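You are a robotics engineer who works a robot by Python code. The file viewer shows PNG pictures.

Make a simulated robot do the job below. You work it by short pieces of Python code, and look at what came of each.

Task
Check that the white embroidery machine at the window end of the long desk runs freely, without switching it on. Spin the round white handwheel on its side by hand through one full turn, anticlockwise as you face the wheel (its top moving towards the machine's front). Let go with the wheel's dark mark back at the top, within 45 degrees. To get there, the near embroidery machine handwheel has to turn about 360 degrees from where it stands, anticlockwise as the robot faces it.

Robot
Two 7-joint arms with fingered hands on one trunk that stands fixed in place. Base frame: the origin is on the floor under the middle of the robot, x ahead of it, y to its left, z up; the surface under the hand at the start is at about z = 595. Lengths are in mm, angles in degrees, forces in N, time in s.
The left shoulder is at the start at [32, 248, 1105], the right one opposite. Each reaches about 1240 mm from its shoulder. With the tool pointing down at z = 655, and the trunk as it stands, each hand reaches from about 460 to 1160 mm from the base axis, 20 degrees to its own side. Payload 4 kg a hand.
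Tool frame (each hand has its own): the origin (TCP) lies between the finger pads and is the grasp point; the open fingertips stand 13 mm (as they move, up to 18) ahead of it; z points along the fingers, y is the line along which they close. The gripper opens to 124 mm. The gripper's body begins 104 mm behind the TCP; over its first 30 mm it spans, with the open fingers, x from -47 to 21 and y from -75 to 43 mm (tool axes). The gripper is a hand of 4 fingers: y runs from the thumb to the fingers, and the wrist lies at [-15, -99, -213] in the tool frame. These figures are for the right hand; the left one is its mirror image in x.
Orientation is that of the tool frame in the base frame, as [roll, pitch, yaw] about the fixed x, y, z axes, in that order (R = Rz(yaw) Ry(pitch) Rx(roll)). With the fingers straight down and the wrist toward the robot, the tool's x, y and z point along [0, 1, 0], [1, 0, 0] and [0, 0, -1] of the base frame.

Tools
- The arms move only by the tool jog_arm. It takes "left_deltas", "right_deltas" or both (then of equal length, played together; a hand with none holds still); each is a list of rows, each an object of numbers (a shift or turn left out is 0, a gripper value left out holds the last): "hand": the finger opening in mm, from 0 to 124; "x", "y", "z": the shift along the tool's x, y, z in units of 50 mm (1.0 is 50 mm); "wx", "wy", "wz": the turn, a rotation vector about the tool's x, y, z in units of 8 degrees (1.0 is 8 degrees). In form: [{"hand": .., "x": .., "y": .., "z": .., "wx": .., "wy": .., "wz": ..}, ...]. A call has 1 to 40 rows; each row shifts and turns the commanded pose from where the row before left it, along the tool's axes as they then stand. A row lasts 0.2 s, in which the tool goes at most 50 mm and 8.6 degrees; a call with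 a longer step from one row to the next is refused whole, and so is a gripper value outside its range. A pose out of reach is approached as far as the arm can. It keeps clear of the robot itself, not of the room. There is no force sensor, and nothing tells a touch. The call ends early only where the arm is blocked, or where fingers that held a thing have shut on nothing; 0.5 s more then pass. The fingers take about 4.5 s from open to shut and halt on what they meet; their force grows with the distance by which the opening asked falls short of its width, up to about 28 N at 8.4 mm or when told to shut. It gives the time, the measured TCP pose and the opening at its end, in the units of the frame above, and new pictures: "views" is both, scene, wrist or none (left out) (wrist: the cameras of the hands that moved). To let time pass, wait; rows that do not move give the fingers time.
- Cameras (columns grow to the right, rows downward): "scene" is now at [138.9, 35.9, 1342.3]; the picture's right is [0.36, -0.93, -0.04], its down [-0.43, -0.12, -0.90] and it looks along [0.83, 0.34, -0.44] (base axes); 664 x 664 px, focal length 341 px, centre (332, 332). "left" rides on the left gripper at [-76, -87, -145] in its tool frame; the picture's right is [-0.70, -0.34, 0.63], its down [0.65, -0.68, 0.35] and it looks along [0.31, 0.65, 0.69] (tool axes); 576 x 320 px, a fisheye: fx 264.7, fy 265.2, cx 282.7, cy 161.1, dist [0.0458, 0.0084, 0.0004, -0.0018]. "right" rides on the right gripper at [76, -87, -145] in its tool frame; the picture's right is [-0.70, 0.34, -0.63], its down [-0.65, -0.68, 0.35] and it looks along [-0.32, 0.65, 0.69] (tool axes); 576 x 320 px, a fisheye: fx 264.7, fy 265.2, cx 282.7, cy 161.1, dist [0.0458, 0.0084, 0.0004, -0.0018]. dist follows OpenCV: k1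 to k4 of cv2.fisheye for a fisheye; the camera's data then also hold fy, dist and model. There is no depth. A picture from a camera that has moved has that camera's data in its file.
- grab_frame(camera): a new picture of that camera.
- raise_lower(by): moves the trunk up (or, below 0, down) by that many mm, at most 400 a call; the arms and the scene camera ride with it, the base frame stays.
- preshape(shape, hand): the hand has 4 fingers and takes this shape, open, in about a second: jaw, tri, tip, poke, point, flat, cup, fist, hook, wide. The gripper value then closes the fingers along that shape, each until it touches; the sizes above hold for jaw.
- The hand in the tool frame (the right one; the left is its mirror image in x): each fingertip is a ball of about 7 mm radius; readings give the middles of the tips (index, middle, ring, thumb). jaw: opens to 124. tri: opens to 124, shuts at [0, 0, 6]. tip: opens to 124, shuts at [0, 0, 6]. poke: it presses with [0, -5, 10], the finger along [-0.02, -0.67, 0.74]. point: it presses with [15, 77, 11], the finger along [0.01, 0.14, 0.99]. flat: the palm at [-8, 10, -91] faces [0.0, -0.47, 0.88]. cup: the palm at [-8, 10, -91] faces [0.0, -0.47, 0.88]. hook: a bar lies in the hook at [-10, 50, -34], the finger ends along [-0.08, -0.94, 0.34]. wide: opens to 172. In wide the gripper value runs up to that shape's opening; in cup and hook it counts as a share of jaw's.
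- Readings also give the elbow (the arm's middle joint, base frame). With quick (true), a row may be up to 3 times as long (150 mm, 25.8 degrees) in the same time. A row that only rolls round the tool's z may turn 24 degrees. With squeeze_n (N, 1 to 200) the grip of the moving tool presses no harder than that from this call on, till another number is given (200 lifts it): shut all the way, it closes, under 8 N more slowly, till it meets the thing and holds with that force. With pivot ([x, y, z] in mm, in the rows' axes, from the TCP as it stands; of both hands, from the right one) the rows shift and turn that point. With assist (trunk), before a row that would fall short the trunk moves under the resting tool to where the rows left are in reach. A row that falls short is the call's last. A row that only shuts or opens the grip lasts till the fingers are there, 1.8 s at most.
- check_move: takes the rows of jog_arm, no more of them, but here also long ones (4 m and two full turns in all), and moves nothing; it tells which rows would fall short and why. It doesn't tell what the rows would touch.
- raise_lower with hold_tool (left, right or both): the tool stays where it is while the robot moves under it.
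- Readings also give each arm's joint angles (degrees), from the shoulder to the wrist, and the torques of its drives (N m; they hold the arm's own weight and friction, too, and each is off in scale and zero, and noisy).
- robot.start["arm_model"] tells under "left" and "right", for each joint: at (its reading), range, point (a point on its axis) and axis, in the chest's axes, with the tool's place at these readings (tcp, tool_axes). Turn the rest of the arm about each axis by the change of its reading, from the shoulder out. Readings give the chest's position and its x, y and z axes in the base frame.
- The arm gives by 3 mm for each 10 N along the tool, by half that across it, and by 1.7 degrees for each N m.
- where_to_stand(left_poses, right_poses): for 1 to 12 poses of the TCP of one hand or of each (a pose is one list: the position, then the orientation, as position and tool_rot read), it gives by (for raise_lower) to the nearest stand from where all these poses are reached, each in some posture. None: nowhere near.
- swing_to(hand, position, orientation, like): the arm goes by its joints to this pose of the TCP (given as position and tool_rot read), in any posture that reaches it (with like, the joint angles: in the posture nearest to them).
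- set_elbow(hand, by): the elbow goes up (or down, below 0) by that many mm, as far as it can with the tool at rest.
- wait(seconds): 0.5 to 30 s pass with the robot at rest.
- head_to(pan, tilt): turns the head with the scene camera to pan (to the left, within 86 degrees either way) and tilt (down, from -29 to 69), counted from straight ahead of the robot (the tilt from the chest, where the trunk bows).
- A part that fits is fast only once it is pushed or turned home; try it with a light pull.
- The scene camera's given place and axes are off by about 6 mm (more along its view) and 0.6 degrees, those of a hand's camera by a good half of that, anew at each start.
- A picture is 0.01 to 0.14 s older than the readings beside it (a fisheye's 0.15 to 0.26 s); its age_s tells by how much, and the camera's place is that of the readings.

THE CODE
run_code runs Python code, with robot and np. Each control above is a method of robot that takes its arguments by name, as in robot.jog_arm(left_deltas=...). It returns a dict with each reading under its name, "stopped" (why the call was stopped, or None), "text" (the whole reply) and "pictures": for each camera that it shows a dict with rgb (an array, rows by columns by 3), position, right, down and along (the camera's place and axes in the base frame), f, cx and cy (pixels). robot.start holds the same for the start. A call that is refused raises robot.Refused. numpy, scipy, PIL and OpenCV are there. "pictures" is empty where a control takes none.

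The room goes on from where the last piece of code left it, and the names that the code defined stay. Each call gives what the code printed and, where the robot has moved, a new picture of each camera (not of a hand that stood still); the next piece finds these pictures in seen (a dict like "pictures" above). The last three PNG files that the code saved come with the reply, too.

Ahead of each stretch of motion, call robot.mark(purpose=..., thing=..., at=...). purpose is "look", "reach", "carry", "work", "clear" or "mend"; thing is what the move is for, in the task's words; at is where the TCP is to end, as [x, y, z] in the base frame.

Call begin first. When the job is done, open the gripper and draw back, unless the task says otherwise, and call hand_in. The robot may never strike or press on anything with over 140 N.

Request:
begin()

```text
The code runs in /workdir/runs/start0.
time_s: 0.0
left_position: [770.0, 387.2, 1219.5]
left_tool_rot: [-180.0, 0.1, 90.2]
left_gripper_width: 123.6
left_shape: jaw
left_fingertips: [[-6.7, 69.8, 4.8], [8.8, 69.4, 5.3], [25.9, 70.0, 0.1], [0.1, -69.2, 0.6]]
left_joint angles: [84.1, 41.1, -28.0, 95.1, 54.1, -113.0, 26.5]
left_joint torques: [40.01, 3.92, 9.58, 0.87, -0.39, 0.91, 0.09]
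left_elbow: [432.3, 577.0, 1051.7]
right_position: [818.7, -288.2, 1241.3]
right_tool_rot: [-179.9, 0.0, 89.9]
right_gripper_width: 123.8
right_shape: jaw
right_fingertips: [[8.1, 68.1, 5.6], [-8.3, 69.0, 5.2], [-25.2, 69.8, 0.3], [0.0, -68.8, 1.3]]
right_joint angles: [102.9, 42.0, -58.0, 88.4, -112.8, 99.1, -141.7]
right_joint torques: [55.3, -1.64, 5.61, 4.18, -0.3, -0.31, 0.33]
right_elbow: [435.5, -572.4, 1171.7]
trunk travel left (down, up): [-266.0, 211.0]
chest position: [-0.4, -0.5, 1107.0]
chest axes: [[0.9935, 0.0004, -0.114], [-0.0004, 1.0, -0.0003], [0.114, 0.0004, 0.9935]]
head pan, tilt: [21.1, 20.1]
at 0 s; pictures: scene, right, left
```

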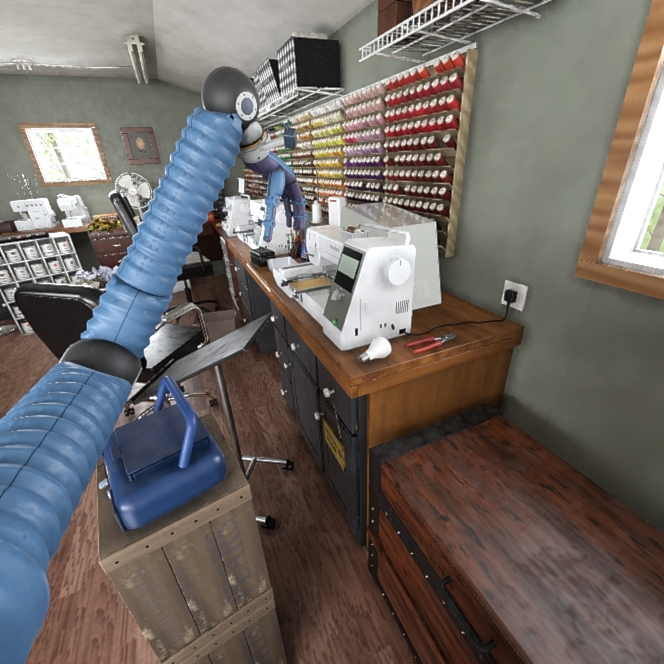

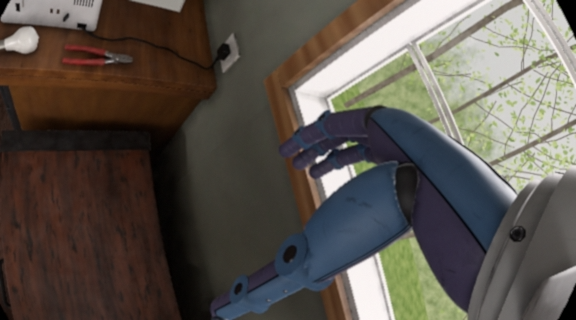

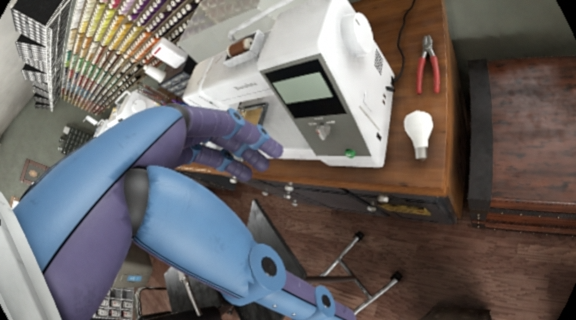

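```python
import numpy as np, cv2, json
from PIL import Image
S=robot.start
for k,v in S.items():
    if k not in('pictures','text'): print(k, v)
for c,p in S['pictures'].items():
    print(c,{k:v for k,v in p.items() if k!='rgb'})
def crop(p,x0,y0,x1,y1,s,name):
    im=Image.fromarray(np.asarray(p['rgb']).astype(np.uint8)).crop((x0,y0,x1,y1)).resize(((x1-x0)*s,(y1-y0)*s),Image.BICUBIC); im.save(name)
crop(S['pictures']['scene'],320,210,470,370,6,'a.png')
crop(S['pictures']['left'],300,0,460,170,6,'b.png')
```

```text
stopped None
time_s 0.0
left_position [770.0, 387.2, 1219.5]
left_tool_rot [-180.0, 0.1, 90.2]
left_gripper_width 123.6
left_shape jaw
left_fingertips [[-6.7, 69.8, 4.8], [8.8, 69.4, 5.3], [25.9, 70.0, 0.1], [0.1, -69.2, 0.6]]
left_joint angles [84.1, 41.1, -28.0, 95.1, 54.1, -113.0, 26.5]
left_joint torques [40.01, 3.92, 9.58, 0.87, -0.39, 0.91, 0.09]
left_elbow [432.3, 577.0, 1051.7]
right_position [818.7, -288.2, 1241.3]
right_tool_rot [-179.9, 0.0, 89.9]
right_gripper_width 123.8
right_shape jaw
right_fingertips [[8.1, 68.1, 5.6], [-8.3, 69.0, 5.2], [-25.2, 69.8, 0.3], [0.0, -68.8, 1.3]]
right_joint angles [102.9, 42.0, -58.0, 88.4, -112.8, 99.1, -141.7]
right_joint torques [55.3, -1.64, 5.61, 4.18, -0.3, -0.31, 0.33]
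right_elbow [435.5, -572.4, 1171.7]
trunk travel left (down, up) [-266.0, 211.0]
chest position [-0.4, -0.5, 1107.0]
chest axes [[0.9935, 0.0004, -0.114], [-0.0004, 1.0, -0.0003], [0.114, 0.0004, 0.9935]]
head pan, tilt [21.1, 20.1]
arm_model {'left': {'at': [84.14, 41.1, -28.0, 95.12, 54.13, -113.02, 26.53], 'range': [[-66.0, 170.0], [-23.0, 147.0], [-147.0, 147.0], [2.0, 144.0], [-164.0, 164.0], [-115.0, 115.0], [-172.0, 172.0]], 'point': [[33.2, 162.4, 1.5], [33.2, 247.7, 1.6], [150.2, 350.3, -9.7], [437.6, 576.6, -5.0], [515.9, 536.2, 126.1], [621.5, 402.0, 404.2], [659.5, 402.0, 364.5]], 'axis': [[0.0, -1.0, -0.0003], [0.0961, -0.0003, 0.9954], [-0.7501, -0.6574, 0.0722], [0.5326, -0.6652, -0.5233], [-0.3235, 0.4113, -0.8522], [-0.3217, -0.8948, -0.3097], [-0.6925, -0.0008, 0.7214]], 'slides': [False, False, False, False, False, False, False], 'tcp': [745.2, 387.1, 204.3], 'tool_axes': [[-0.0007, 1.0, 0.0004], [0.9929, 0.0006, 0.1189], [0.1189, 0.0005, -0.9929]]}, 'right': {'at': [102.89, 41.97, -57.95, 88.45, -112.79, 99.09, -141.73], 'range': [[-66.0, 170.0], [-23.0, 147.0], [-147.0, 147.0], [2.0, 144.0], [-164.0, 164.0], [-115.0, 115.0], [-172.0, 172.0]], 'point': [[33.2, -163.1, 1.4], [33.2, -248.4, 1.4], [146.1, -352.7, 27.9], [425.3, -573.2, 113.4], [520.4, -504.3, 219.0], [667.2, -304.6, 431.4], [705.3, -304.6, 391.7]], 'axis': [[0.0, -1.0, -0.0003], [0.2289, 0.0003, -0.9734], [0.7237, -0.6688, 0.17], [-0.5395, -0.3948, 0.7437], [0.4498, 0.6116, 0.6509], [-0.4473, 0.785, -0.4286], [0.6923, 0.0004, -0.7216]], 'slides': [False, False, False, False, False, False, False], 'tcp': [790.9, -289.6, 231.4], 'tool_axes': [[-0.0004, 1.0, 0.0002], [0.9929, 0.0004, 0.1186], [0.1186, 0.0003, -0.9929]]}}
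scene {'position': array([ 138.9,   35.9, 1342.3]), 'right': array([ 0.3575, -0.933 , -0.0407]), 'down': array([-0.4262, -0.1242, -0.8961]), 'along': array([ 0.831 ,  0.3377, -0.442 ]), 'f': 340.9, 'cx': 332.0, 'cy': 332.0, 'age_s': 0.115}
right {'position': array([ 733.7, -212.8, 1386.3]), 'right': array([ 0.3382, -0.695 ,  0.6345]), 'down': array([-0.6813, -0.646 , -0.3445]), 'along': array([ 0.6492, -0.3157, -0.692 ]), 'f': 264.7, 'cx': 282.7, 'cy': 161.1, 'fy': 265.2, 'dist': array([ 0.0458,  0.0084,  0.0004, -0.0018]), 'model': 'fisheye', 'age_s': 0.214}
left {'position': array([ 684.3,  313. , 1364.5]), 'right': array([-0.3378, -0.6964, -0.6331]), 'down': array([-0.6827,  0.6444, -0.3445]), 'along': array([ 0.648 ,  0.3158, -0.6931]), 'f': 264.7, 'cx': 282.7, 'cy': 161.1, 'fy': 265.2, 'dist': array([ 0.0458,  0.0084,  0.0004, -0.0018]), 'model': 'fisheye', 'age_s': 0.234}
at 0 s; pictures: a.png, b.png
```

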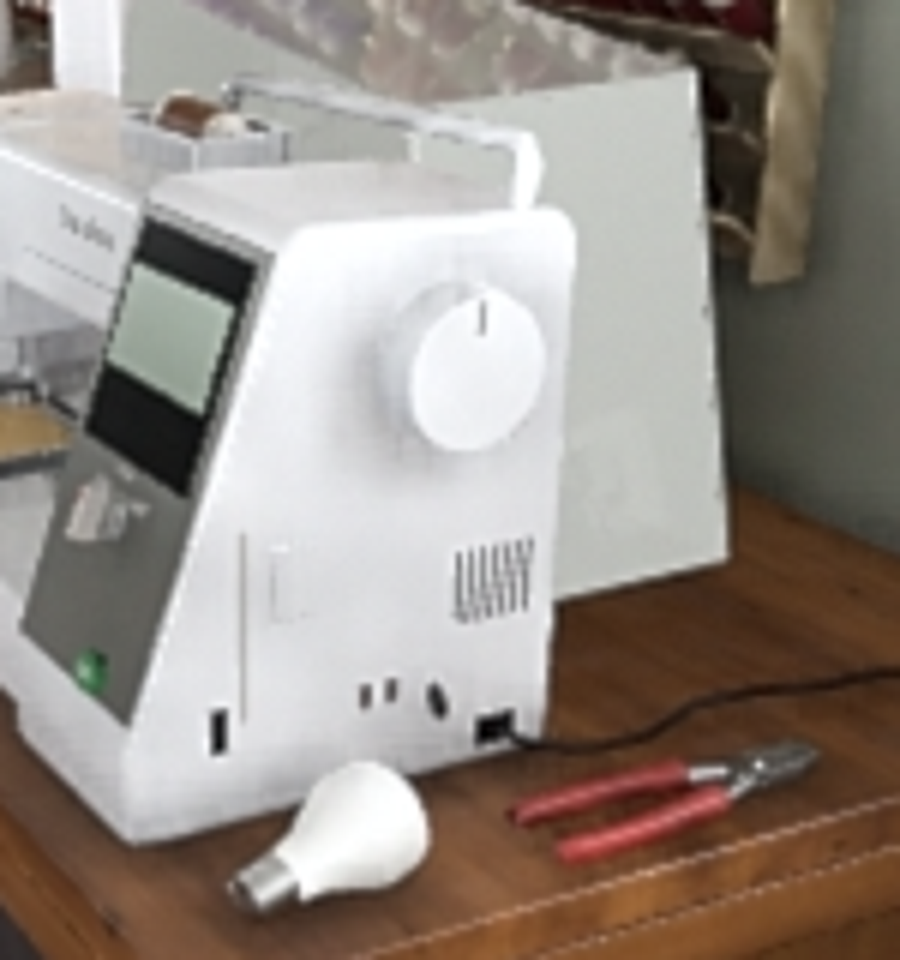

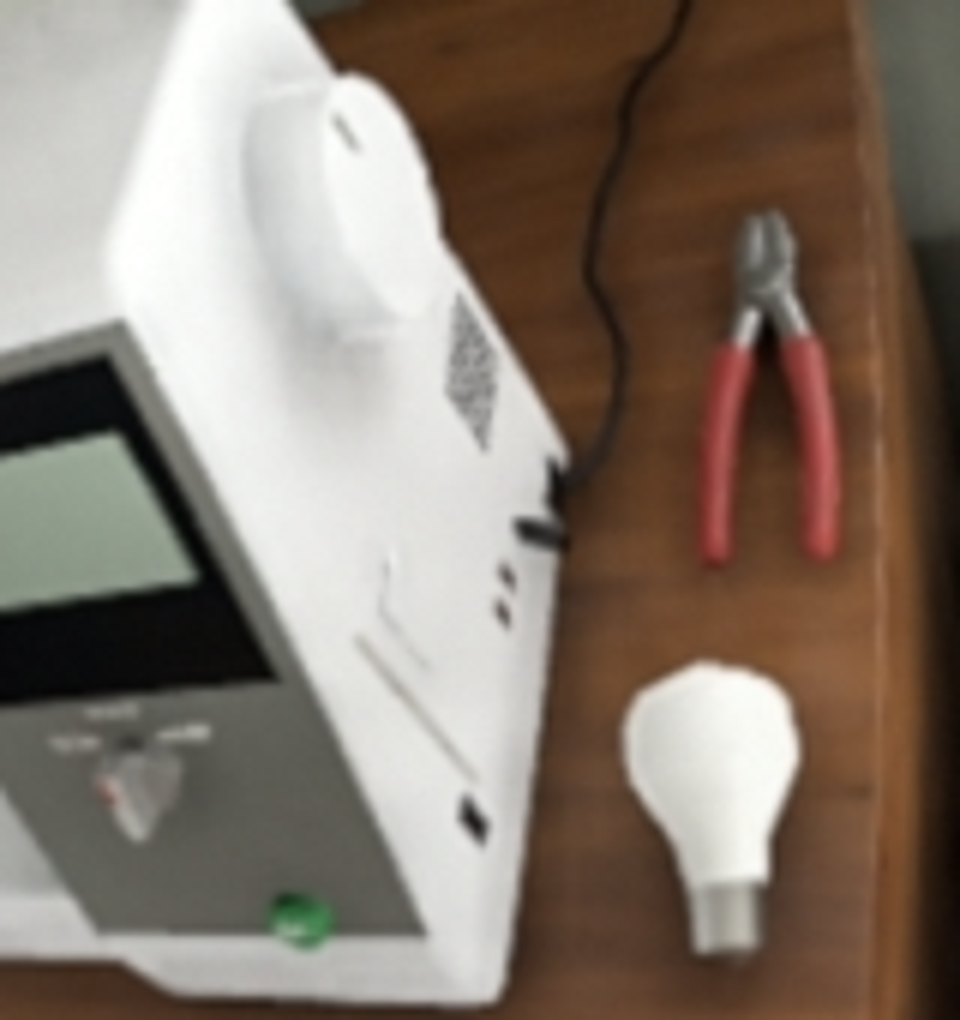

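```python
from scipy.spatial.transform import Rotation as Rot
from scipy.optimize import least_squares
np.set_printoptions(precision=3,suppress=True,linewidth=160)
def ray(p,u,v):
    if p.get('model')=='fisheye':
        x=(u-p['cx'])/p['f']; y=(v-p['cy'])/p['fy']; td=np.hypot(x,y); t=td; k=p['dist']
        for i in range(30):
            t=td/(1+k[0]*t**2+k[1]*t**4+k[2]*t**6+k[3]*t**8)
        d=np.array([x/td*np.sin(t),y/td*np.sin(t),np.cos(t)])
    else:
        d=np.array([(u-p['cx'])/p['f'],(v-p['cy'])/p['f'],1.])
    d=d[0]*p['right']+d[1]*p['down']+d[2]*p['along']
    return np.array(p['position'],float),d/np.linalg.norm(d)
def proj(p,P):
    P=np.atleast_2d(P)-p['position']
    x=P@p['right'];y=P@p['down'];z=P@p['along']
    if p.get('model')=='fisheye':
        r=np.hypot(x,y);t=np.arctan2(r,z);k=p['dist']
        td=t*(1+k[0]*t**2+k[1]*t**4+k[2]*t**6+k[3]*t**8)
        return np.c_[p['cx']+p['f']*td*x/r,p['cy']+p['fy']*td*y/r]
    return np.c_[p['cx']+p['f']*x/z,p['cy']+p['f']*y/z]
def tri(rays):
    A=np.zeros((3,3));b=np.zeros(3)
    for o,d in rays:
        M=np.eye(3)-np.outer(d,d);A+=M;b+=M@o
    P=np.linalg.solve(A,b)
    return P,[np.linalg.norm(np.cross(P-o,d)) for o,d in rays]
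ps,pl,pr=S['pictures']['scene'],S['pictures']['left'],S['pictures']['right']
F={'mark':((483,317),(345,132)),'ctr':((478,372),(385,195)),'rect':((219,731),(473,818)),'green':((91,672),(300,920)),'corner':((135,842),(497,1000)),'pan':((130,725),(425,935)),'pantop':((272,255),(122,320)),'sock':((492,727),(555,485)),'p1':((365,695),(503,614)),'p2':((391,690),(508,578)),'st':((243,535),(358,637)),'sb':((243,722),(478,783)),'vent':((493,580),(472,372)),'bulb':((365,825),(710,745)),'pl1':((512,815),(713,562)),'pl2':((560,850),(822,558))}
PT={}
for k,(a,b) in F.items():
    P,e=tri([ray(ps,320+a[0]/6,210+a[1]/6),ray(pl,300+b[0]/6,b[1]/6)]);PT[k]=P
    print(k,P,np.round(e,1),proj(pr,P))
crop(pr,0,0,260,150,4,'a.png')
crop(ps,375,248,425,298,18,'b.png')
crop(pl,330,0,390,70,14,'c.png')
```

```text
mark [1058.605  200.42  1091.288] [2. 2.] [[ 74.626 -60.05 ]]
ctr [1057.257  201.288 1066.004] [2. 2.] [[ 71.378 -48.406]]
rect [987.786 305.951 901.025] [1.9 1.9] [[13.082  2.946]]
green [987.186 371.438 924.644] [2.2 2.2] [[ -0.258 -19.69 ]]
corner [955.807 340.317 850.94 ] [2.8 2.8] [[-3.845 17.685]]
pan [958.515 342.024 913.016] [2.8 2.8] [[-5.631 -3.991]]
pantop [1017.614  287.639 1125.779] [1.2 1.2] [[ 35.163 -92.778]]
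sock [1100.452  192.188  865.721] [0.9 0.9] [[78.082 21.492]]
p1 [1044.     248.122  901.727] [2.6 2.6] [[46.581  6.261]]
p2 [1055.045  237.295  900.941] [2.4 2.4] [[53.053  7.223]]
st [998.102 296.512 999.193] [1.9 1.9] [[ 18.639 -33.776]]
sb [995.825 296.52  903.24 ] [2.2 2.2] [[18.048  2.892]]
vent [1098.33   196.682  947.252] [2.5 2.5] [[80.386 -5.581]]
bulb [963.147 227.259 874.395] [2. 2.] [[21.577 36.098]]
pl1 [1033.882  170.596  851.125] [2.5 2.5] [[60.824 43.093]]
pl2 [1001.506  142.696  853.331] [2.9 2.9] [[56.734 56.523]]
at 0 s; pictures: a.png, b.png, c.png
```

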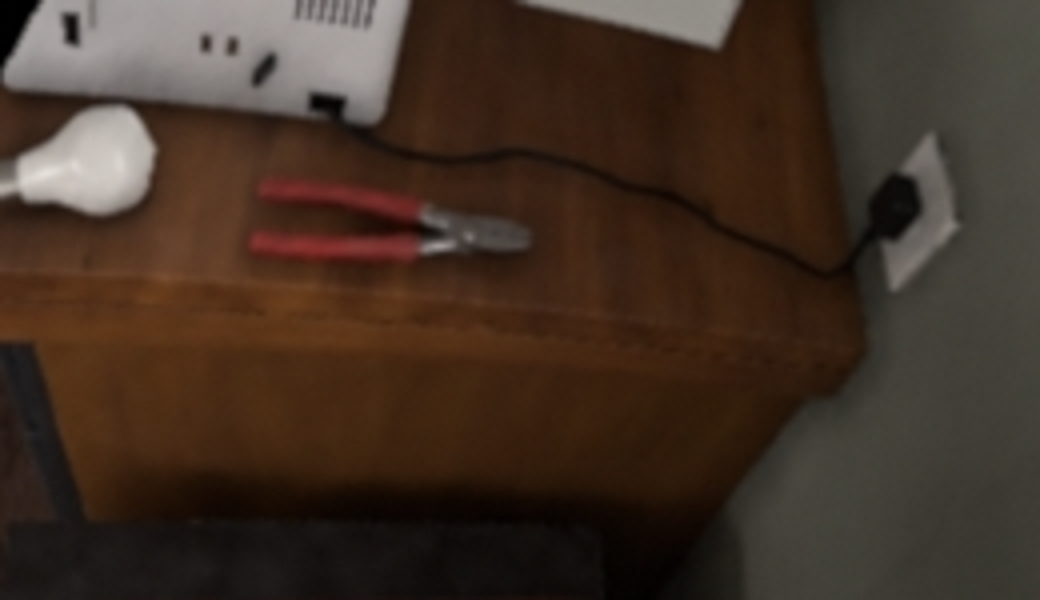

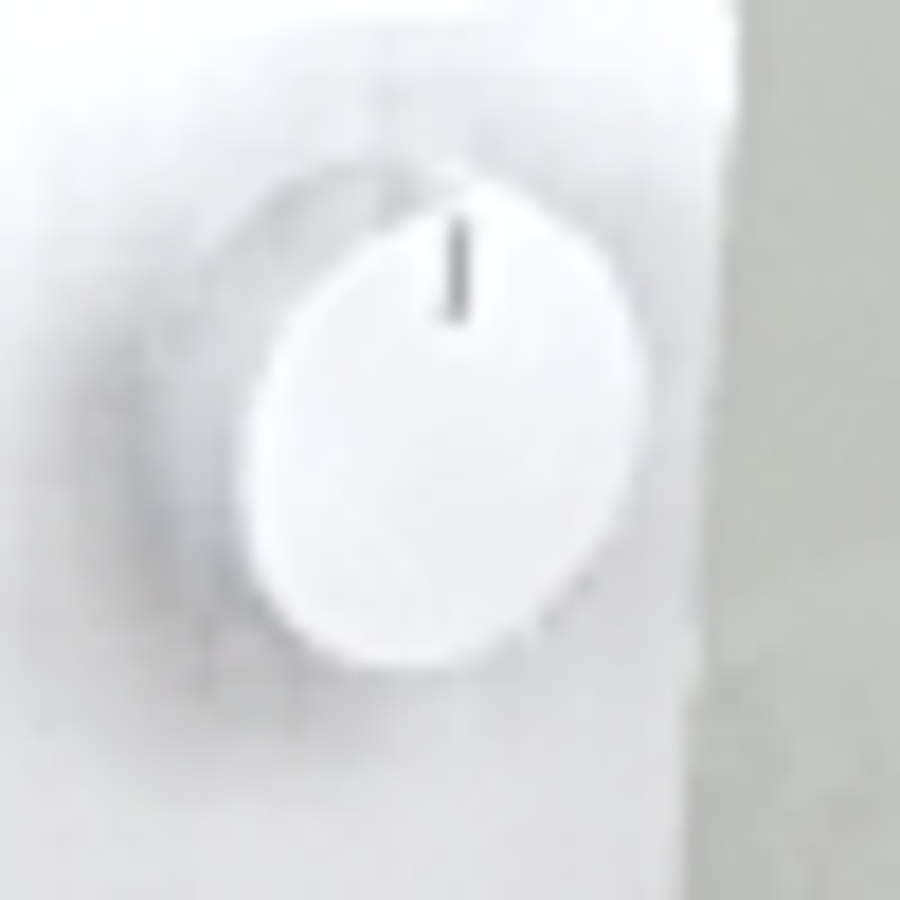

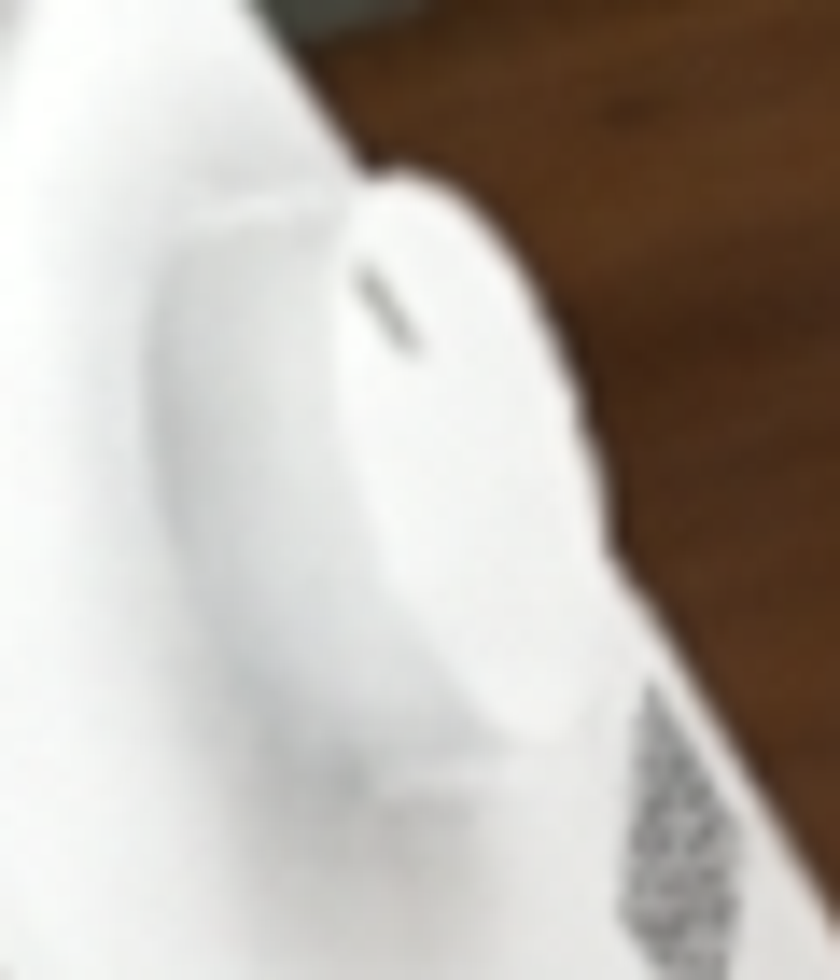

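```python
FR={'rect':(72,30),'p1':(205,43),'p2':(232,46),'sock':(327,103),'pl1':(261,190),'pl2':(250,243),'sb':(93,27)}
obs=[]
for k,(a,b) in F.items():
    if k in('bulb','ctr','corner'):continue
    if k=='mark':continue
    obs.append((k,0,(320+a[0]/6,210+a[1]/6)));obs.append((k,1,(300+b[0]/6,b[1]/6)))
    if k in FR: obs.append((k,2,(FR[k][0]/4,FR[k][1]/4)))
obs+= [('mark',0,(375+458/18,248+269/18)),('mark',1,(330+388/14,309/14))]
obs+= [('plug',0,(510,296)),('plug',2,(895/4,206/4))]
cams=[ps,pl,pr]
def adj(p,d):
    q=dict(p);R=Rot.from_rotvec(np.radians(d[3:])).as_matrix()
    q['position']=p['position']+d[:3]
    for k in('right','down','along'):q[k]=R@p[k]
    return q
names=sorted({o[0] for o in obs})
P0=np.array([tri([ray(cams[c],*uv) for k,c,uv in obs if k==n])[0] for n in names])
def res(x):
    cs=[adj(cams[i],x[6*i:6*i+6]) for i in range(3)];P=x[18:].reshape(-1,3)
    r=[(proj(cs[c],P[names.index(k)])[0]-uv)/0.5 for k,c,uv in obs]
    sig=np.r_[[4]*3,[.4]*3,[2.2]*3,[.22]*3,[2.2]*3,[.22]*3]
    return np.r_[np.concatenate(r),x[:18]/sig]
o=least_squares(res,np.r_[np.zeros(18),P0.ravel()],loss='soft_l1')
print(o.x[:18].reshape(3,6),o.cost)
PB=dict(zip(names,o.x[18:].reshape(-1,3)))
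for k in PB:print(k,PB[k])
cs=[adj(cams[i],o.x[6*i:6*i+6]) for i in range(3)]
Q=np.array([PB[k] for k in('rect','p1','p2','sock','st','sb','vent')]);c0=Q.mean(0)
n=np.linalg.svd(Q-c0)[2][2];n*=np.sign(n[0]);print('n',n,np.degrees(np.arctan2(n[1],n[0])),(Q-c0)@n,'mark off',(PB['mark']-c0)@n)
def onplane(p,uv,P,n):
    o_,d=ray(p,*uv);return o_+d*((P-o_)@n)/(d@n)
n2=np.array([n[0],n[1],0]);n2/=np.linalg.norm(n2);lat=np.array([n2[1],-n2[0],0])
rim=[(480,178),(560,215),(620,290),(648,400),(625,520),(560,600),(480,655),(400,668),(320,645),(260,570),(240,480),(260,370),(320,275),(400,215)]
W=np.array([onplane(cs[0],(375+a/18,248+b/18),PB['mark'],n2) for a,b in rim])
def circ(W,P):
    uv=np.c_[(W-P)@lat,W[:,2]-P[2]]
    s=np.linalg.lstsq(np.c_[2*uv,np.ones(len(uv))],(uv**2).sum(1),rcond=None)[0]
    return P+s[0]*lat+[0,0,s[1]],np.sqrt(s[2]+s[0]**2+s[1]**2),np.linalg.norm(uv-s[:2],axis=1)
print(circ(W,PB['mark']))
rim2=[(400,168),(470,205),(530,290),(580,410),(608,530),(590,700),(540,742),(480,710),(400,600),(350,460),(332,330),(350,215)]
W2=np.array([onplane(cs[1],(330+a/14,b/14),PB['mark'],n2) for a,b in rim2]);print(circ(W2,PB['mark']))
print('plug lat',(PB['plug']-PB['mark'])@lat,(PB['plug']-PB['mark'])@n2)
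for uv in[(352,385),(523,327),(300,318),(240,255)]:
    P=onplane(cs[0],uv,np.array([0,0,845]),np.array([0,0,1.]));print(uv,P,(P-PB['mark'])@lat,(P-PB['mark'])@n2)
for k in('right_position','right_elbow','left_position','left_elbow'):
    P=np.array(S[k]);print(k,(P-PB['mark'])@lat,(P-PB['mark'])@n2)
```

```text
[[-4.143 -1.674 -0.113  0.044  0.286 -0.075]
 [ 2.171 -0.717 -0.992 -0.12  -0.058 -0.02 ]
 [-0.709  1.348  1.038  0.33  -0.004  0.101]] 6.783005173295567
green [995.25  372.673 914.259]
mark [1066.303  198.415 1084.608]
p1 [1052.519  246.99   891.122]
p2 [1064.278  235.937  890.249]
pan [965.5   342.917 902.879]
pantop [1026.288  286.943 1119.394]
pl1 [1041.163  168.081  840.499]
pl2 [1010.223  139.457  841.434]
plug [1312.793 -118.203  926.926]
rect [995.843 305.71  890.076]
sb [1004.435  296.381  892.715]
sock [1107.792  190.321  855.814]
st [1006.07   296.215  990.515]
vent [1107.706  194.642  937.712]
n [ 0.709  0.705 -0.018] 44.80436421986486 [ 0.663 -0.523  0.047 -0.59  -0.62   0.136  0.887] mark off -28.53033981771717
(array([1065.76 ,  198.962, 1058.327]), np.float64(37.8260535596207), array([39.906, 36.934, 35.774, 37.351, 39.469, 38.203, 38.105, 37.415, 37.508, 37.277, 37.75 , 38.147, 37.941, 37.61 ]))
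(array([1065.721,  199.   , 1058.807]), np.float64(38.36459225422513), array([37.658, 37.561, 37.965, 38.946, 40.154, 37.986, 37.395, 36.974, 38.934, 39.674, 39.167, 37.821]))
plug lat 398.3453331489747 -48.22789044075226
(352, 385) [797.583 256.891 845.   ] -230.8526882912561 -149.4540109485006
(523, 327) [1260.867 -166.207  845.   ] 395.81253571814585 -118.89861100560412
(300, 318) [1133.116  561.489  845.   ] -210.52465430938685 303.25916171499443
(240, 255) [1912.179 1354.047  845.   ] -223.8610350933559 1414.5240926070967
right_position 170.7790215521656 -518.5902824262643
right_elbow 102.38723103965404 -990.749623105333
left_position -342.7471205146471 -77.19731531648391
left_elbow -715.3866830009588 -183.05139634319843
at 0 s; pictures: none, as the robot has not moved
```

```python
C=np.array([1064.5,199.3,1060.]);ang=np.radians(44.7);N=np.array([np.cos(ang),np.sin(ang),0]);LAT=np.array([N[1],-N[0],0]);UP=np.array([0,0,1.])
AM=S['arm_model'];CH=np.array(S['chest position']);CA=np.array(S['chest axes']).T
def rv(a,t):
    K=np.array([[0,-a[2],a[1]],[a[2],0,-a[0]],[-a[1],a[0],0]]);return np.eye(3)+np.sin(t)*K+(1-np.cos(t))*K@K
MM={}
for h in AM:
    m=AM[h];ax=np.array(m['axis']);ax/=np.linalg.norm(ax,axis=1)[:,None]
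    MM[h]=(np.array(m['at']),ax,np.array(m['point']),np.array(m['tcp']),Rot.from_matrix(np.array(m['tool_axes']).T).as_matrix(),np.array(m['range']))
def fk(h,q,dz=0):
    at,ax,pt,tcp,TA,rg=MM[h];R=CA.copy();t=CH+[0,0,dz];Ps=[];As=[]
    for i in range(7):
        Ps.append(R@pt[i]+t);As.append(R@ax[i])
        Ri=rv(ax[i],np.radians(q[i]-at[i]));t=t+R@(pt[i]-Ri@pt[i]);R=R@Ri
    return R@tcp+t,R@TA,np.array(Ps),np.array(As)
def toolR(phi):
    # phi: direction of tool y (thumb->fingers), clockwise from up as the wheel is faced
    p=np.radians(phi);y=np.cos(p)*UP+np.sin(p)*LAT;return np.c_[np.cross(y,N),y,N]
def ik(h,P,R,q0,dz=0,it=60,center=0.0):
    q=np.array(q0,float);rg=MM[h][5]
    for i in range(it):
        p,r,Ps,As=fk(h,q,dz)
        e=np.r_[(P-p)/300,Rot.from_matrix(R@r.T).as_rotvec()]
        if np.linalg.norm(e)<1e-4 and (center==0 or i>8):break
        J=np.r_[np.cross(As,p-Ps).T/300,As.T]
        w=np.ones(7)
        for k in range(3):
            Jw=J*w;Ji=Jw.T@np.linalg.inv(Jw@Jw.T+1e-4*np.eye(6));dq=np.degrees(Ji@e)*w
            if center and i<6:
                u=(q-rg.mean(1))/(np.diff(rg)[:,0]/2);dq+=w*((np.eye(7)-Ji@Jw)@(-center*u**5*w))
            bad=((q+dq<rg[:,0])&(q<=rg[:,0]+1e-6))|((q+dq>rg[:,1])&(q>=rg[:,1]-1e-6))
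            if not bad.any():break
            w[bad]=0
        dq*=min(1,15/max(np.abs(dq).max(),1e-9));q=np.clip(q+dq,rg[:,0],rg[:,1])
    p,r,Ps,As=fk(h,q,dz)
    return q,np.linalg.norm(np.r_[(P-p)/300,Rot.from_matrix(R@r.T).as_rotvec()])
for h in('right','left'):
    p,r,Ps,As=fk(h,MM[h][0]);print(h,p,Ps[3],r.T@(Ps[5]-p),r.T@As[6])
G=C+8*N
rng=np.random.default_rng(0)
import time;t0=time.time()
for h in('right','left'):
    print(h)
    for phi in range(-180,180,30):
        sols=[]
        for k in range(25):
            rg=MM[h][5];q0=rng.uniform(rg[:,0],rg[:,1]);q0[:4]=MM[h][0][:4]+rng.normal(0,15,4)-[30,10,0,0]
            q,e=ik(h,G,toolR(phi),q0)
            if e<1e-3:sols.append(q)
        a=[s for s in sols if s[5]>0];b=[s for s in sols if s[5]<0]
        print(phi,len(sols),np.round(a[0]) if a else None,np.round(b[0]) if b else None)
print(time.time()-t0)
```

```text
right [ 811.855 -289.691 1246.82 ] [ 435.292 -573.485 1171.351] [ -14.897  -99.116 -213.271] [-0.     0.602  0.799]
left [ 763.092  386.98  1224.903] [ 433.555  576.273 1051.973] [  15.073  -99.048 -213.192] [-0.    -0.602 -0.799]
right
-180 18 [  87.    2.  -60.   52. -116.   54.   -1.] [ 79.  -5. -38.  52.  46. -63. 171.]
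-150 20 [ 95.   4. -80.  44. -67.  45.  -1.] [ 109.    2. -118.   44.  164.  -35.  161.]
-120 21 [ 111.   -4. -140.   36.   40.   49.  -28.] [ 107.    0. -121.   36. -164.  -46.  159.]
-90 21 [  98.    1. -104.   31.   17.   53.   -7.] [ 100.   -0. -114.   31. -151.  -54.  170.]
-60 13 [ 77. -10. -17.  31. -63.  59.  27.] [  78.   -7.  -28.   31.  130.  -56. -155.]
-30 20 [ 71. -12. -13.  36. -51.  48.  40.] [  81.    0.  -63.   36. -164.  -43. -162.]
0 20 [  97.    1. -116.   44.  105.   55.    5.] [  73.   -2.  -51.   44. -151.  -31. -160.]
30 17 [ 60. -23.  -0.  52. -43.  16.  70.] [  62.  -13.  -20.   52. -164.  -13. -151.]
60 20 [ 85.   4. -81.  58. 141.  44.  -6.] [ 59. -23.  -6.  58. -62.  -9. 115.]
90 20 [ 117.   -7. -141.   61. -163.   46.   43.] [ 65. -11. -30.  61. -29. -38. 135.]
120 25 [ 64. -23.  -9.  61. 162.  50. -54.] [ 64. -23.  -9.  61. -18. -50. 126.]
150 21 [  79.   -2.  -50.   58. -150.   57.  -12.] [ 82.   0. -57.  58.  34. -55. 172.]
left
-180 21 [  92.   12.  -73.   55. -156.   93.   78.] [  74.  -23.   18.   55.  -64.  -78. -142.]
-150 18 [  93.    5.  -74.   42. -164.  103.   53.] [  98.    6.  -91.   42.   33. -100. -121.]
-120 18 [ 81. -16.   2.  29. 100.  96.  11.] [  82.  -21.   24.   29. -101.  -90. -169.]
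-90 21 [ 101.   -7. -136.   24. -131.  106.   13.] [  82.  -10.  -31.   24.  -64. -103.  172.]
-60 21 [ 81.  -1. -59.  33. 127. 105. -33.] [  77.   -4.  -41.   33.  -72. -100.  144.]
-30 18 [ 72.   2. -45.  47. 100.  89. -65.] [  65.   -9.  -14.   47. -112.  -75.  116.]
0 20 [ 62.   2. -29.  59.  83.  63. -94.] [  58.   -8.  -10.   59. -118.  -52.   90.]
30 20 [  68.   17.  -52.   69.  115.   59. -124.] [  54.  -17.    8.   69. -128.  -21.   62.]
60 19 [ 55.   0. -15.  76. 128.  31. 168.] [ 65.  17. -43.  76. -45. -46.  10.]
90 18 [ 57.  -5.  -8.  78. 155.  42. 112.] [ 80.  26. -66.  78. -10. -55. -16.]
120 19 [ 62.  -6.  -7.  74. 158.  61.  85.] [ 61. -10.  -2.  74. -25. -60. -99.]
150 15 [ 68. -18.   9.  66. 138.  71.  56.] [ 93.  20. -78.  66.  28. -77. -73.]
5.38002610206604
at 0 s; pictures: none, as the robot has not moved
```

```python
def pose(r,h='right'):
    return np.array(r[h+'_position'],float),Rot.from_euler('xyz',r[h+'_tool_rot'],degrees=True).as_matrix()
def rows_from(poses,hands=None):
    rows=[]
    for i in range(1,len(poses)):
        (p0,R0),(p1,R1)=poses[i-1],poses[i]
        d=R0.T@(p1-p0)/50;w=np.degrees(Rot.from_matrix(R0.T@R1).as_rotvec())/8
        row=dict(x=float(d[0]),y=float(d[1]),z=float(d[2]),wx=float(w[0]),wy=float(w[1]),wz=float(w[2]))
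        if hands is not None and hands[i-1] is not None:row['hand']=float(hands[i-1])
        rows.append(row)
    return rows
G=C+4*N
def ik3(h,P,R,q0,q3):
    f=lambda x:(lambda o:np.r_[(o[0]-P)/300,Rot.from_matrix(o[1]@R.T).as_rotvec()])(fk(h,np.r_[x[:2],q3,x[2:]]))
    o=least_squares(f,np.r_[q0[:2],q0[3:]]);return np.r_[o.x[:2],q3,o.x[2:]],o.cost
for phi in(40,60,75,90,105,120):
    for q3 in(-10,-30,-50,-70,-90,-110,-130):
        q,c=ik3('right',G,toolR(phi),np.array([85,0,-80,58,150,45,0.]),q3)
        print(phi,np.round(q),np.round(fk('right',q)[2][3]))
p0,R0=pose(S)
for phi in(60,75,90,105,120):
    rows=rows_from([(p0,R0),(C-90*N,toolR(phi)),(G,toolR(phi))])+[{'wz':-15/8}]*26
    r=robot.check_move(right_deltas=rows);print(phi,r['text'])
print(r.keys())
```

```text
40 [ 59. -19. -10.  55.   6.   7.  36.] [446. -72. 840.]
40 [ 63.  -9. -30.  55.  73.  15. -11.] [ 477. -145.  852.]
40 [ 70.  -2. -50.  55.  96.  26. -14.] [ 507. -206.  893.]
40 [ 78.   3. -70.  55. 111.  36.  -9.] [ 532. -244.  954.]
40 [ 87.   5. -90.  55. 125.  45.  -1.] [ 548. -257. 1025.]
40 [  97.    3. -110.   55.  138.   53.    8.] [ 554. -244. 1098.]
40 [ 105.   -2. -130.   55.  151.   59.   18.] [ 549. -206. 1164.]
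60 [ 59. -21. -10.  59. 119.  11. -62.] [437. -56. 838.]
60 [ 62. -11. -30.  59. 119.  21. -41.] [ 473. -136.  849.]
60 [ 70.  -2. -50.  59. 126.  31. -26.] [ 507. -202.  893.]
60 [ 79.   3. -70.  59. 135.  40. -13.] [ 534. -244.  960.]
60 [ 89.   5. -90.  59. 145.  47.  -1.] [ 550. -258. 1038.]
60 [  99.    3. -110.   59.  156.   53.   11.] [ 554. -244. 1117.]
60 [ 108.   -2. -130.   59.  168.   56.   25.] [ 545. -202. 1188.]
75 [ 59. -22. -10.  61. 137.  21. -69.] [435. -48. 842.]
75 [ 63. -11. -30.  61. 138.  29. -47.] [ 474. -131.  853.]
75 [ 70.  -2. -50.  61. 144.  37. -29.] [ 510. -200.  900.]
75 [ 80.   3. -70.  61. 151.  44. -14.] [ 536. -243.  970.]
75 [ 90.   5. -90.  61. 160.  49.   1.] [ 551. -258. 1051.]
75 [ 101.    3. -110.   61.  170.   52.   15.] [ 553. -243. 1134.]
75 [ 110.   -2. -130.   61.  180.   53.   30.] [ 542. -200. 1208.]
90 [ 60. -23. -10.  62. 147.  31. -66.] [438. -43. 850.]
90 [ 64. -11. -30.  62. 151.  38. -46.] [ 478. -128.  862.]
90 [ 72.  -2. -50.  62. 158.  43. -29.] [ 514. -199.  910.]
90 [ 81.   3. -70.  62. 166.  47. -12.] [ 540. -244.  983.]
90 [ 92.   5. -90.  62. 175.  49.   3.] [ 553. -259. 1067.]
90 [ 103.    3. -110.   62.  183.   49.   18.] [ 552. -244. 1151.]
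90 [ 112.   -2. -130.   62.  192.   48.   35.] [ 537. -199. 1227.]
105 [ 61. -23. -10.  62. 155.  41. -60.] [445. -42. 861.]
105 [ 66. -11. -30.  62. 163.  46. -43.] [ 485. -128.  875.]
105 [ 73.  -2. -50.  62. 172.  49. -26.] [ 520. -200.  925.]
105 [ 83.   3. -70.  62. 180.  50. -10.] [ 543. -245.  999.]
105 [ 94.   5. -90.  62. 189.  49.   6.] [ 554. -260. 1083.]
105 [ 105.    3. -110.   62.  197.   46.   21.] [ 550. -245. 1168.]
105 [ 114.   -2. -130.   62.  204.   42.   38.] [ 533. -200. 1244.]
120 [ 63. -22. -10.  62. 163.  50. -53.] [455. -45. 876.]
120 [ 68. -11. -30.  62. 174.  53. -37.] [ 493. -131.  891.]
120 [ 75.  -2. -50.  62. 184.  53. -21.] [ 526. -202.  941.]
120 [ 85.   4. -70.  62. 194.  51.  -6.] [ 546. -246. 1015.]
120 [ 96.   5. -90.  62. 203.  47.   8.] [ 554. -261. 1100.]
120 [ 106.    4. -110.   62.  212.   42.   23.] [ 548. -246. 1184.]
120 [ 116.   -2. -130.   62.  218.   35.   39.] [ 529. -202. 1258.]
60 right hand would fall short: row 1, 2, 3, 4, 5, 6, 7, 8, 9, 10, 11, 12, 13, 14, 15, 16, 17, 18, 19, 20, 21, 22, 23, 24, 25, 26, 27 (row 1: joint 5 at its end (1 is at the shoulder); short by 159.0 mm and 30.0 degrees; another posture of the arm reaches the last pose; with assist the robot looks for a place from which the rows are in reach)
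right fingertips at the last pose, as now bent (base frame): [[1088.0, 186.0, 1125.0], [1099.0, 175.0, 1117.0], [1106.0, 161.0, 1109.0], [1042.0, 227.0, 1002.0]]
75 right hand would fall short: row 1, 2, 3, 4, 5, 6, 7, 8, 9, 10, 11, 12, 13, 14, 15, 26, 27, 28 (row 1: joint 5 at its end (1 is at the shoulder); short by 136.0 mm and 26.0 degrees; another posture of the arm reaches the last pose; with assist the robot looks for a place from which the rows are in reach)
right fingertips at the last pose, as now bent (base frame): [[1099.0, 175.0, 1116.0], [1108.0, 166.0, 1104.0], [1113.0, 153.0, 1093.0], [1032.0, 237.0, 1013.0]]
90 right hand would fall short: row 1, 2, 3, 4, 5, 6, 7, 8, 9, 10, 11, 12, 13, 14, 15, 27, 28 (row 1: joint 5 at its end (1 is at the shoulder); short by 98.0 mm and 19.0 degrees; another posture of the arm reaches the last pose; with assist the robot looks for a place from which the rows are in reach)
right fingertips at the last pose, as now bent (base frame): [[1108.0, 166.0, 1103.0], [1114.0, 160.0, 1088.0], [1117.0, 149.0, 1074.0], [1024.0, 245.0, 1027.0]]
105 right hand would fall short: row 4, 5, 6, 7, 8, 9, 10, 11, 12, 13, 14, 15, 16, 17, 28 (row 4: joint 3, 5 at its end (1 is at the shoulder); short by 2.0 mm and 8.0 degrees; another posture of the arm reaches the last pose; with assist the robot looks for a place from which the rows are in reach)
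right fingertips at the last pose, as now bent (base frame): [[1114.0, 159.0, 1087.0], [1117.0, 156.0, 1071.0], [1118.0, 149.0, 1055.0], [1019.0, 250.0, 1044.0]]
120 right hand would fall short: row 5, 6, 7, 8, 9, 10, 11, 12, 13, 14, 15, 16, 17, 18 (row 5: joint 3, 5 at its end (1 is at the shoulder); short by 2.0 mm and 8.0 degrees; another posture of the arm reaches the last pose; with assist the robot looks for a place from which the rows are in reach)
right fingertips at the last pose, as now bent (base frame): [[1117.0, 156.0, 1070.0], [1118.0, 156.0, 1053.0], [1115.0, 152.0, 1036.0], [1017.0, 251.0, 1061.0]]
dict_keys(['stopped', 'text', 'right hand would fall short', 'right fingertips at the last pose, as now bent (base frame)', 'pictures'])
at 0 s; pictures: scene
```

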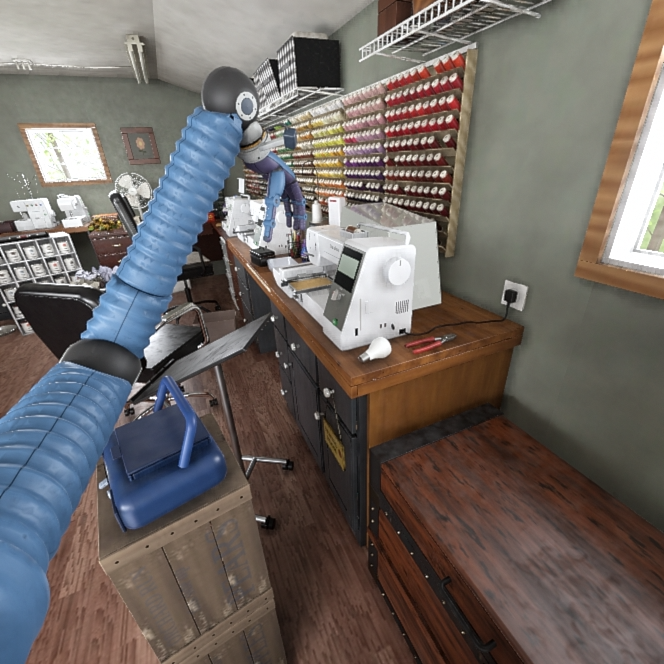

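```python
q0=np.array(S['right_joint angles']);off=p0-fk('right',q0)[0]
PHI0=97
PRE=C-70*N
qe,_=ik3('right',PRE-off,toolR(PHI0),np.array([68,-7,-40,62,160,43,-36.]),-42);print(qe)
K=16
def plan(wR,wq):
    def f(x):
        Q=np.vstack([q0,x.reshape(-1,7),qe]);r=[];Fs=[fk('right',q) for q in Q]
        for i in range(1,K+1):
            r.append(wq*(Q[i]-Q[i-1])*np.array([3,3,2,3,1,1,1]))
            r.append(wR*np.degrees(Rot.from_matrix(Fs[i-1][1].T@Fs[i][1]).as_rotvec()))
            r.append((Fs[i][0]+off-(p0+(PRE-p0)*i/K))*1.0)
        return np.concatenate(r)
    x0=np.array([q0+(qe-q0)*i/K for i in range(1,K)]).ravel();rg=MM['right'][5]
    o=least_squares(f,x0,bounds=(np.tile(rg[:,0]+8,K-1),np.tile(rg[:,1]-8,K-1)),max_nfev=30)
    return np.vstack([q0,o.x.reshape(-1,7),qe])
def loc(P):return np.array([(P-C)@LAT,(P-C)@N,P[2]])
Qp=plan(1,1)
tot=0
for i,q in enumerate(Qp):
    p,R,Ps,As=fk('right',q)
    if i:tot+=np.degrees(Rot.from_matrix(Rp.T@R).magnitude())
    Rp=R
    cam=p+off+R@[76,-87,-145];cp=dict(pr);cp.update(position=cam,right=R@R0.T@pr['right'],down=R@R0.T@pr['down'],along=R@R0.T@pr['along'])
    print(np.round(q),'tcp',np.round(loc(p)),'wr',np.round(loc(Ps[5])),'el',np.round(loc(Ps[3])),'z',np.round([R[:,2]@LAT,R[:,2]@N,R[2,2]],2),round(tot),np.round(proj(cp,C)[0]))
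```

```text
[ 63.448   1.532 -42.     78.994 165.494  52.01  -38.378]
[ 103.   42.  -58.   88. -113.   99. -142.] tcp [ 171. -524. 1247.] wr [ 111. -605. 1459.] el [ 107. -991. 1171.] z [ 0.  0. -1.] 0 [ 75. -45.]
[ 100.   42.  -56.   83. -100.   93. -129.] tcp [ 159. -496. 1234.] wr [ 165. -609. 1441.] el [ 109. -992. 1155.] z [-0.34  0.18 -0.93] 23 [84. 29.]
[  97.   42.  -56.   79.  -86.   88. -117.] tcp [ 148. -468. 1223.] wr [ 217. -606. 1401.] el [ 110. -991. 1133.] z [-0.63  0.31 -0.71] 47 [115.  76.]
[  93.   42.  -56.   75.  -72.   82. -106.] tcp [ 137. -440. 1212.] wr [ 258. -595. 1343.] el [ 111. -987. 1106.] z [-0.83  0.4  -0.39] 71 [153.  94.]
[ 89.  41. -57.  72. -56.  76. -97.] tcp [ 126. -412. 1201.] wr [ 283. -574. 1270.] el [ 109. -978. 1074.] z [-0.89  0.45 -0.01] 96 [187.  88.]
[ 85.  39. -58.  70. -39.  72. -88.] tcp [ 115. -384. 1190.] wr [ 288. -545. 1191.] el [ 103. -963. 1040.] z [-0.82  0.45  0.36] 121 [207.  63.]
[ 81.  36. -59.  69. -22.  68. -81.] tcp [ 104. -356. 1179.] wr [ 271. -510. 1113.] el [  94. -944. 1005.] z [-0.62  0.44  0.65] 146 [208.  28.]
[ 77.  33. -61.  69.  -4.  65. -75.] tcp [  94. -328. 1167.] wr [ 235. -471. 1044.] el [  80. -921.  970.] z [-0.34  0.44  0.83] 171 [185.  -7.]
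[ 73.  29. -62.  70.  14.  63. -69.] tcp [  83. -300. 1156.] wr [ 184. -432.  989.] el [  62. -895.  938.] z [-0.05  0.45  0.89] 197 [136. -28.]
[ 70.  25. -62.  71.  32.  62. -64.] tcp [  73. -272. 1145.] wr [ 123. -395.  950.] el [  41. -868.  909.] z [0.22 0.49 0.84] 222 [ 67. -15.]
[ 68.  21. -62.  73.  49.  61. -59.] tcp [  62. -244. 1134.] wr [  59. -363.  930.] el [  18. -841.  885.] z [0.42 0.56 0.71] 247 [ 2. 49.]
[ 66.  17. -61.  75.  67.  60. -55.] tcp [  51. -216. 1122.] wr [  -4. -337.  928.] el [  -7. -815.  866.] z [0.54 0.65 0.54] 272 [-18. 151.]
[ 65.  13. -59.  78.  85.  60. -50.] tcp [  41. -188. 1111.] wr [ -59. -318.  941.] el [ -30. -791.  853.] z [0.57 0.74 0.35] 297 [ 21. 241.]
[ 64.   9. -56.  80. 103.  59. -46.] tcp [  30. -159. 1099.] wr [-100. -305.  968.] el [ -52. -769.  845.] z [0.51 0.84 0.18] 321 [ 88. 286.]
[ 63.   6. -52.  81. 123.  58. -43.] tcp [  20. -130. 1088.] wr [-122. -298. 1002.] el [ -70. -749.  842.] z [0.38 0.92 0.05] 347 [151. 288.]
[ 63.   4. -47.  81. 143.  55. -40.] tcp [   9. -102. 1077.] wr [-122. -294. 1037.] el [ -85. -733.  843.] z [ 0.2   0.98 -0.01] 372 [197. 265.]
[ 63.   2. -42.  79. 165.  52. -38.] tcp [  -3.  -76. 1065.] wr [-103. -289. 1062.] el [ -96. -719.  846.] z [0. 1. 0.] 399 [222. 233.]
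at 0 s; pictures: none, as the robot has not moved
```

```python
def appr(s,PEND,phi_end,st=0.7):
    u=min(1,s/st);u=np.sin(u*np.pi/2)
    Rt=Rot.from_rotvec(LAT*np.radians(-90*(1-u))).as_matrix()   # z from down to N
    return p0+(PEND-p0)*s,Rt@toolR(phis+(phi_end+360-phis)*s)
Rt0=Rot.from_rotvec(LAT*np.radians(-90)).as_matrix();y=Rt0.T@R0[:,1];phis=np.degrees(np.arctan2(y@LAT,y[2]));print(phis,Rt0@N)
PRE=C-60*N
def campose(p,R):
    cp=dict(pr);cp.update(position=p+R@[76,-87,-145],right=R@R0.T@pr['right'],down=R@R0.T@pr['down'],along=R@R0.T@pr['along']);return cp
ss=np.linspace(0,1,801);PP=[appr(s,PRE,85) for s in ss]
cum=np.r_[0,np.cumsum([np.degrees(Rot.from_matrix(PP[i][1].T@PP[i+1][1]).magnitude()) for i in range(800)])]
nrow=int(np.ceil(cum[-1]/8.4));print(cum[-1],nrow)
sk=np.interp(np.linspace(0,cum[-1],nrow+1),cum,ss);path=[(p0,R0)]+[appr(s,PRE,85) for s in sk[1:]]
q=q0.copy()
for i,(p,R) in enumerate(path):
    q,e=ik('right',p-off,R,q);_,_,Ps,_=fk('right',q);cp=campose(p,R)
    if i%2==0 or i==nrow:print(i,np.round(q),round(e,3),'tcp',np.round(loc(p)),'wr',np.round(loc(Ps[5])),'el',np.round(loc(Ps[3])),'cam',np.round(loc(cp['position'])),np.round(proj(cp,C)[0]))
print(robot.check_move(right_deltas=rows_from(path[::2]+[path[-1],(G,toolR(97))]))['text'])
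```

```text
44.800000000000004 [ 0.  0. -1.]
417.26341196442183 50
0 [ 103.   42.  -58.   88. -113.   99. -142.] 0.0 tcp [ 174. -518. 1241.] wr [ 112. -604. 1460.] el [ 107. -990. 1172.] cam [  59. -526. 1386.] [ 75. -46.]
2 [ 102.   42.  -58.   92. -119.  100. -124.] 0.0 tcp [ 167. -501. 1235.] wr [  86. -597. 1443.] el [ 107. -989. 1164.] cam [  54. -498. 1381.] [2. 6.]
4 [ 101.   41.  -58.   94. -124.  102. -106.] 0.0 tcp [ 161. -484. 1228.] wr [  66. -584. 1428.] el [ 107. -979. 1155.] cam [  57. -472. 1381.] [-49.  82.]
6 [  99.   39.  -57.   94. -127.  106.  -89.] 0.0 tcp [ 154. -466. 1221.] wr [  52. -568. 1417.] el [ 105. -962. 1146.] cam [  67. -452. 1384.] [-67. 172.]
8 [  97.   37.  -55.   94. -128.  110.  -72.] 0.0 tcp [ 148. -449. 1214.] wr [  45. -552. 1410.] el [ 102. -941. 1133.] cam [  83. -438. 1387.] [-48. 256.]
10 [  95.   34.  -52.   92. -128.  114.  -56.] 0.0 tcp [ 141. -432. 1207.] wr [  45. -537. 1405.] el [  97. -918. 1116.] cam [ 103. -431. 1389.] [ -1. 317.]
12 [  93.   32.  -50.   91. -124.  115.  -40.] 0.0 tcp [ 135. -415. 1200.] wr [  51. -525. 1401.] el [  93. -902. 1105.] cam [ 127. -431. 1385.] [ 56. 348.]
14 [  91.   30.  -46.   89. -119.  115.  -25.] 0.0 tcp [ 128. -397. 1194.] wr [  63. -517. 1396.] el [  88. -885. 1087.] cam [ 151. -436. 1373.] [111. 352.]
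16 [  87.   27.  -41.   87. -116.  114.  -11.] 0.0 tcp [ 121. -379. 1187.] wr [  79. -512. 1387.] el [  79. -866. 1059.] cam [ 173. -443. 1353.] [154. 337.]
18 [  84.   24.  -35.   85. -112.  112.    2.] 0.0 tcp [ 114. -361. 1179.] wr [  99. -511. 1372.] el [  68. -848. 1029.] cam [ 192. -450. 1322.] [184. 311.]
20 [  80.   22.  -29.   84. -108.  108.   13.] 0.0 tcp [ 108. -343. 1172.] wr [ 119. -510. 1350.] el [  55. -831.  997.] cam [ 206. -455. 1283.] [200. 280.]
22 [  76.   19.  -23.   83. -104.  103.   23.] 0.0 tcp [ 101. -325. 1165.] wr [ 139. -508. 1320.] el [  37. -815.  964.] cam [ 212. -455. 1238.] [205. 250.]
24 [  72.   15.  -17.   82. -101.   98.   32.] 0.0 tcp [  94. -307. 1158.] wr [ 156. -504. 1284.] el [  16. -799.  930.] cam [ 209. -448. 1189.] [199. 223.]
26 [ 68.  11. -12.  81. -97.  92.  39.] 0.0 tcp [  87. -288. 1150.] wr [ 167. -497. 1243.] el [ -10. -782.  897.] cam [ 197. -437. 1140.] [187. 203.]
28 [ 65.   7.  -7.  80. -94.  86.  46.] 0.0 tcp [  80. -270. 1143.] wr [ 172. -485. 1198.] el [ -41. -763.  868.] cam [ 177. -420. 1095.] [170. 190.]
30 [ 62.   3.  -3.  79. -91.  80.  53.] 0.0 tcp [  72. -251. 1136.] wr [ 169. -470. 1153.] el [ -76. -744.  842.] cam [ 148. -400. 1056.] [152. 187.]
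32 [ 59.  -2.   1.  78. -89.  73.  60.] 0.0 tcp [  65. -232. 1128.] wr [ 158. -452. 1110.] el [-114. -724.  821.] cam [ 112. -379. 1026.] [136. 193.]
34 [ 57.  -7.   4.  78. -88.  66.  68.] 0.0 tcp [  58. -213. 1120.] wr [ 139. -432. 1072.] el [-154. -706.  805.] cam [  73. -358. 1007.] [127. 206.]
36 [ 55. -12.   7.  78. -88.  58.  77.] 0.0 tcp [  51. -194. 1113.] wr [ 113. -413. 1042.] el [-194. -689.  793.] cam [  32. -339.  999.] [126. 223.]
38 [ 53. -16.   8.  79. -90.  50.  87.] 0.0 tcp [  43. -175. 1105.] wr [  81. -394. 1019.] el [-235. -674.  786.] cam [  -7. -320. 1002.] [133. 239.]
40 [ 51. -21.  10.  79. -93.  41.  99.] 0.0 tcp [  36. -155. 1098.] wr [  45. -375. 1004.] el [-275. -660.  784.] cam [ -42. -300. 1013.] [146. 252.]
42 [ 49. -23.   7.  80. -98.  29. 114.] 0.0 tcp [  29. -136. 1090.] wr [   9. -356.  997.] el [-298. -656.  779.] cam [ -70. -281. 1031.] [164. 260.]
44 [  48.  -23.    3.   80. -115.   17.  144.] 0.0 tcp [  22. -117. 1083.] wr [ -26. -337.  998.] el [-305. -659.  774.] cam [ -90. -262. 1055.] [183. 261.]
46 [  49.  -23.    0.   76. -130.   10.  172.] 0.083 tcp [  14.  -98. 1075.] wr [ -40. -312.  986.] el [-304. -656.  777.] cam [-101. -243. 1081.] [202. 256.]
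48 [  50.  -23.   -1.   69. -116.    2.  172.] 0.231 tcp [   7.  -79. 1068.] wr [ -50. -274.  958.] el [-299. -649.  787.] cam [-102. -224. 1106.] [217. 245.]
50 [ 58.  -6. -31.  77. -26. -41. 126.] 0.0 tcp [  -0.  -60. 1060.] wr [-100. -280. 1042.] el [-164. -696.  808.] cam [ -93. -205. 1128.] [227. 231.]
every row is in reach
right fingertips at the last pose, as now bent (base frame): [[1118.0, 156.0, 1061.0], [1116.0, 157.0, 1044.0], [1112.0, 155.0, 1027.0], [1018.0, 251.0, 1070.0]]
at 0 s; pictures: scene
```

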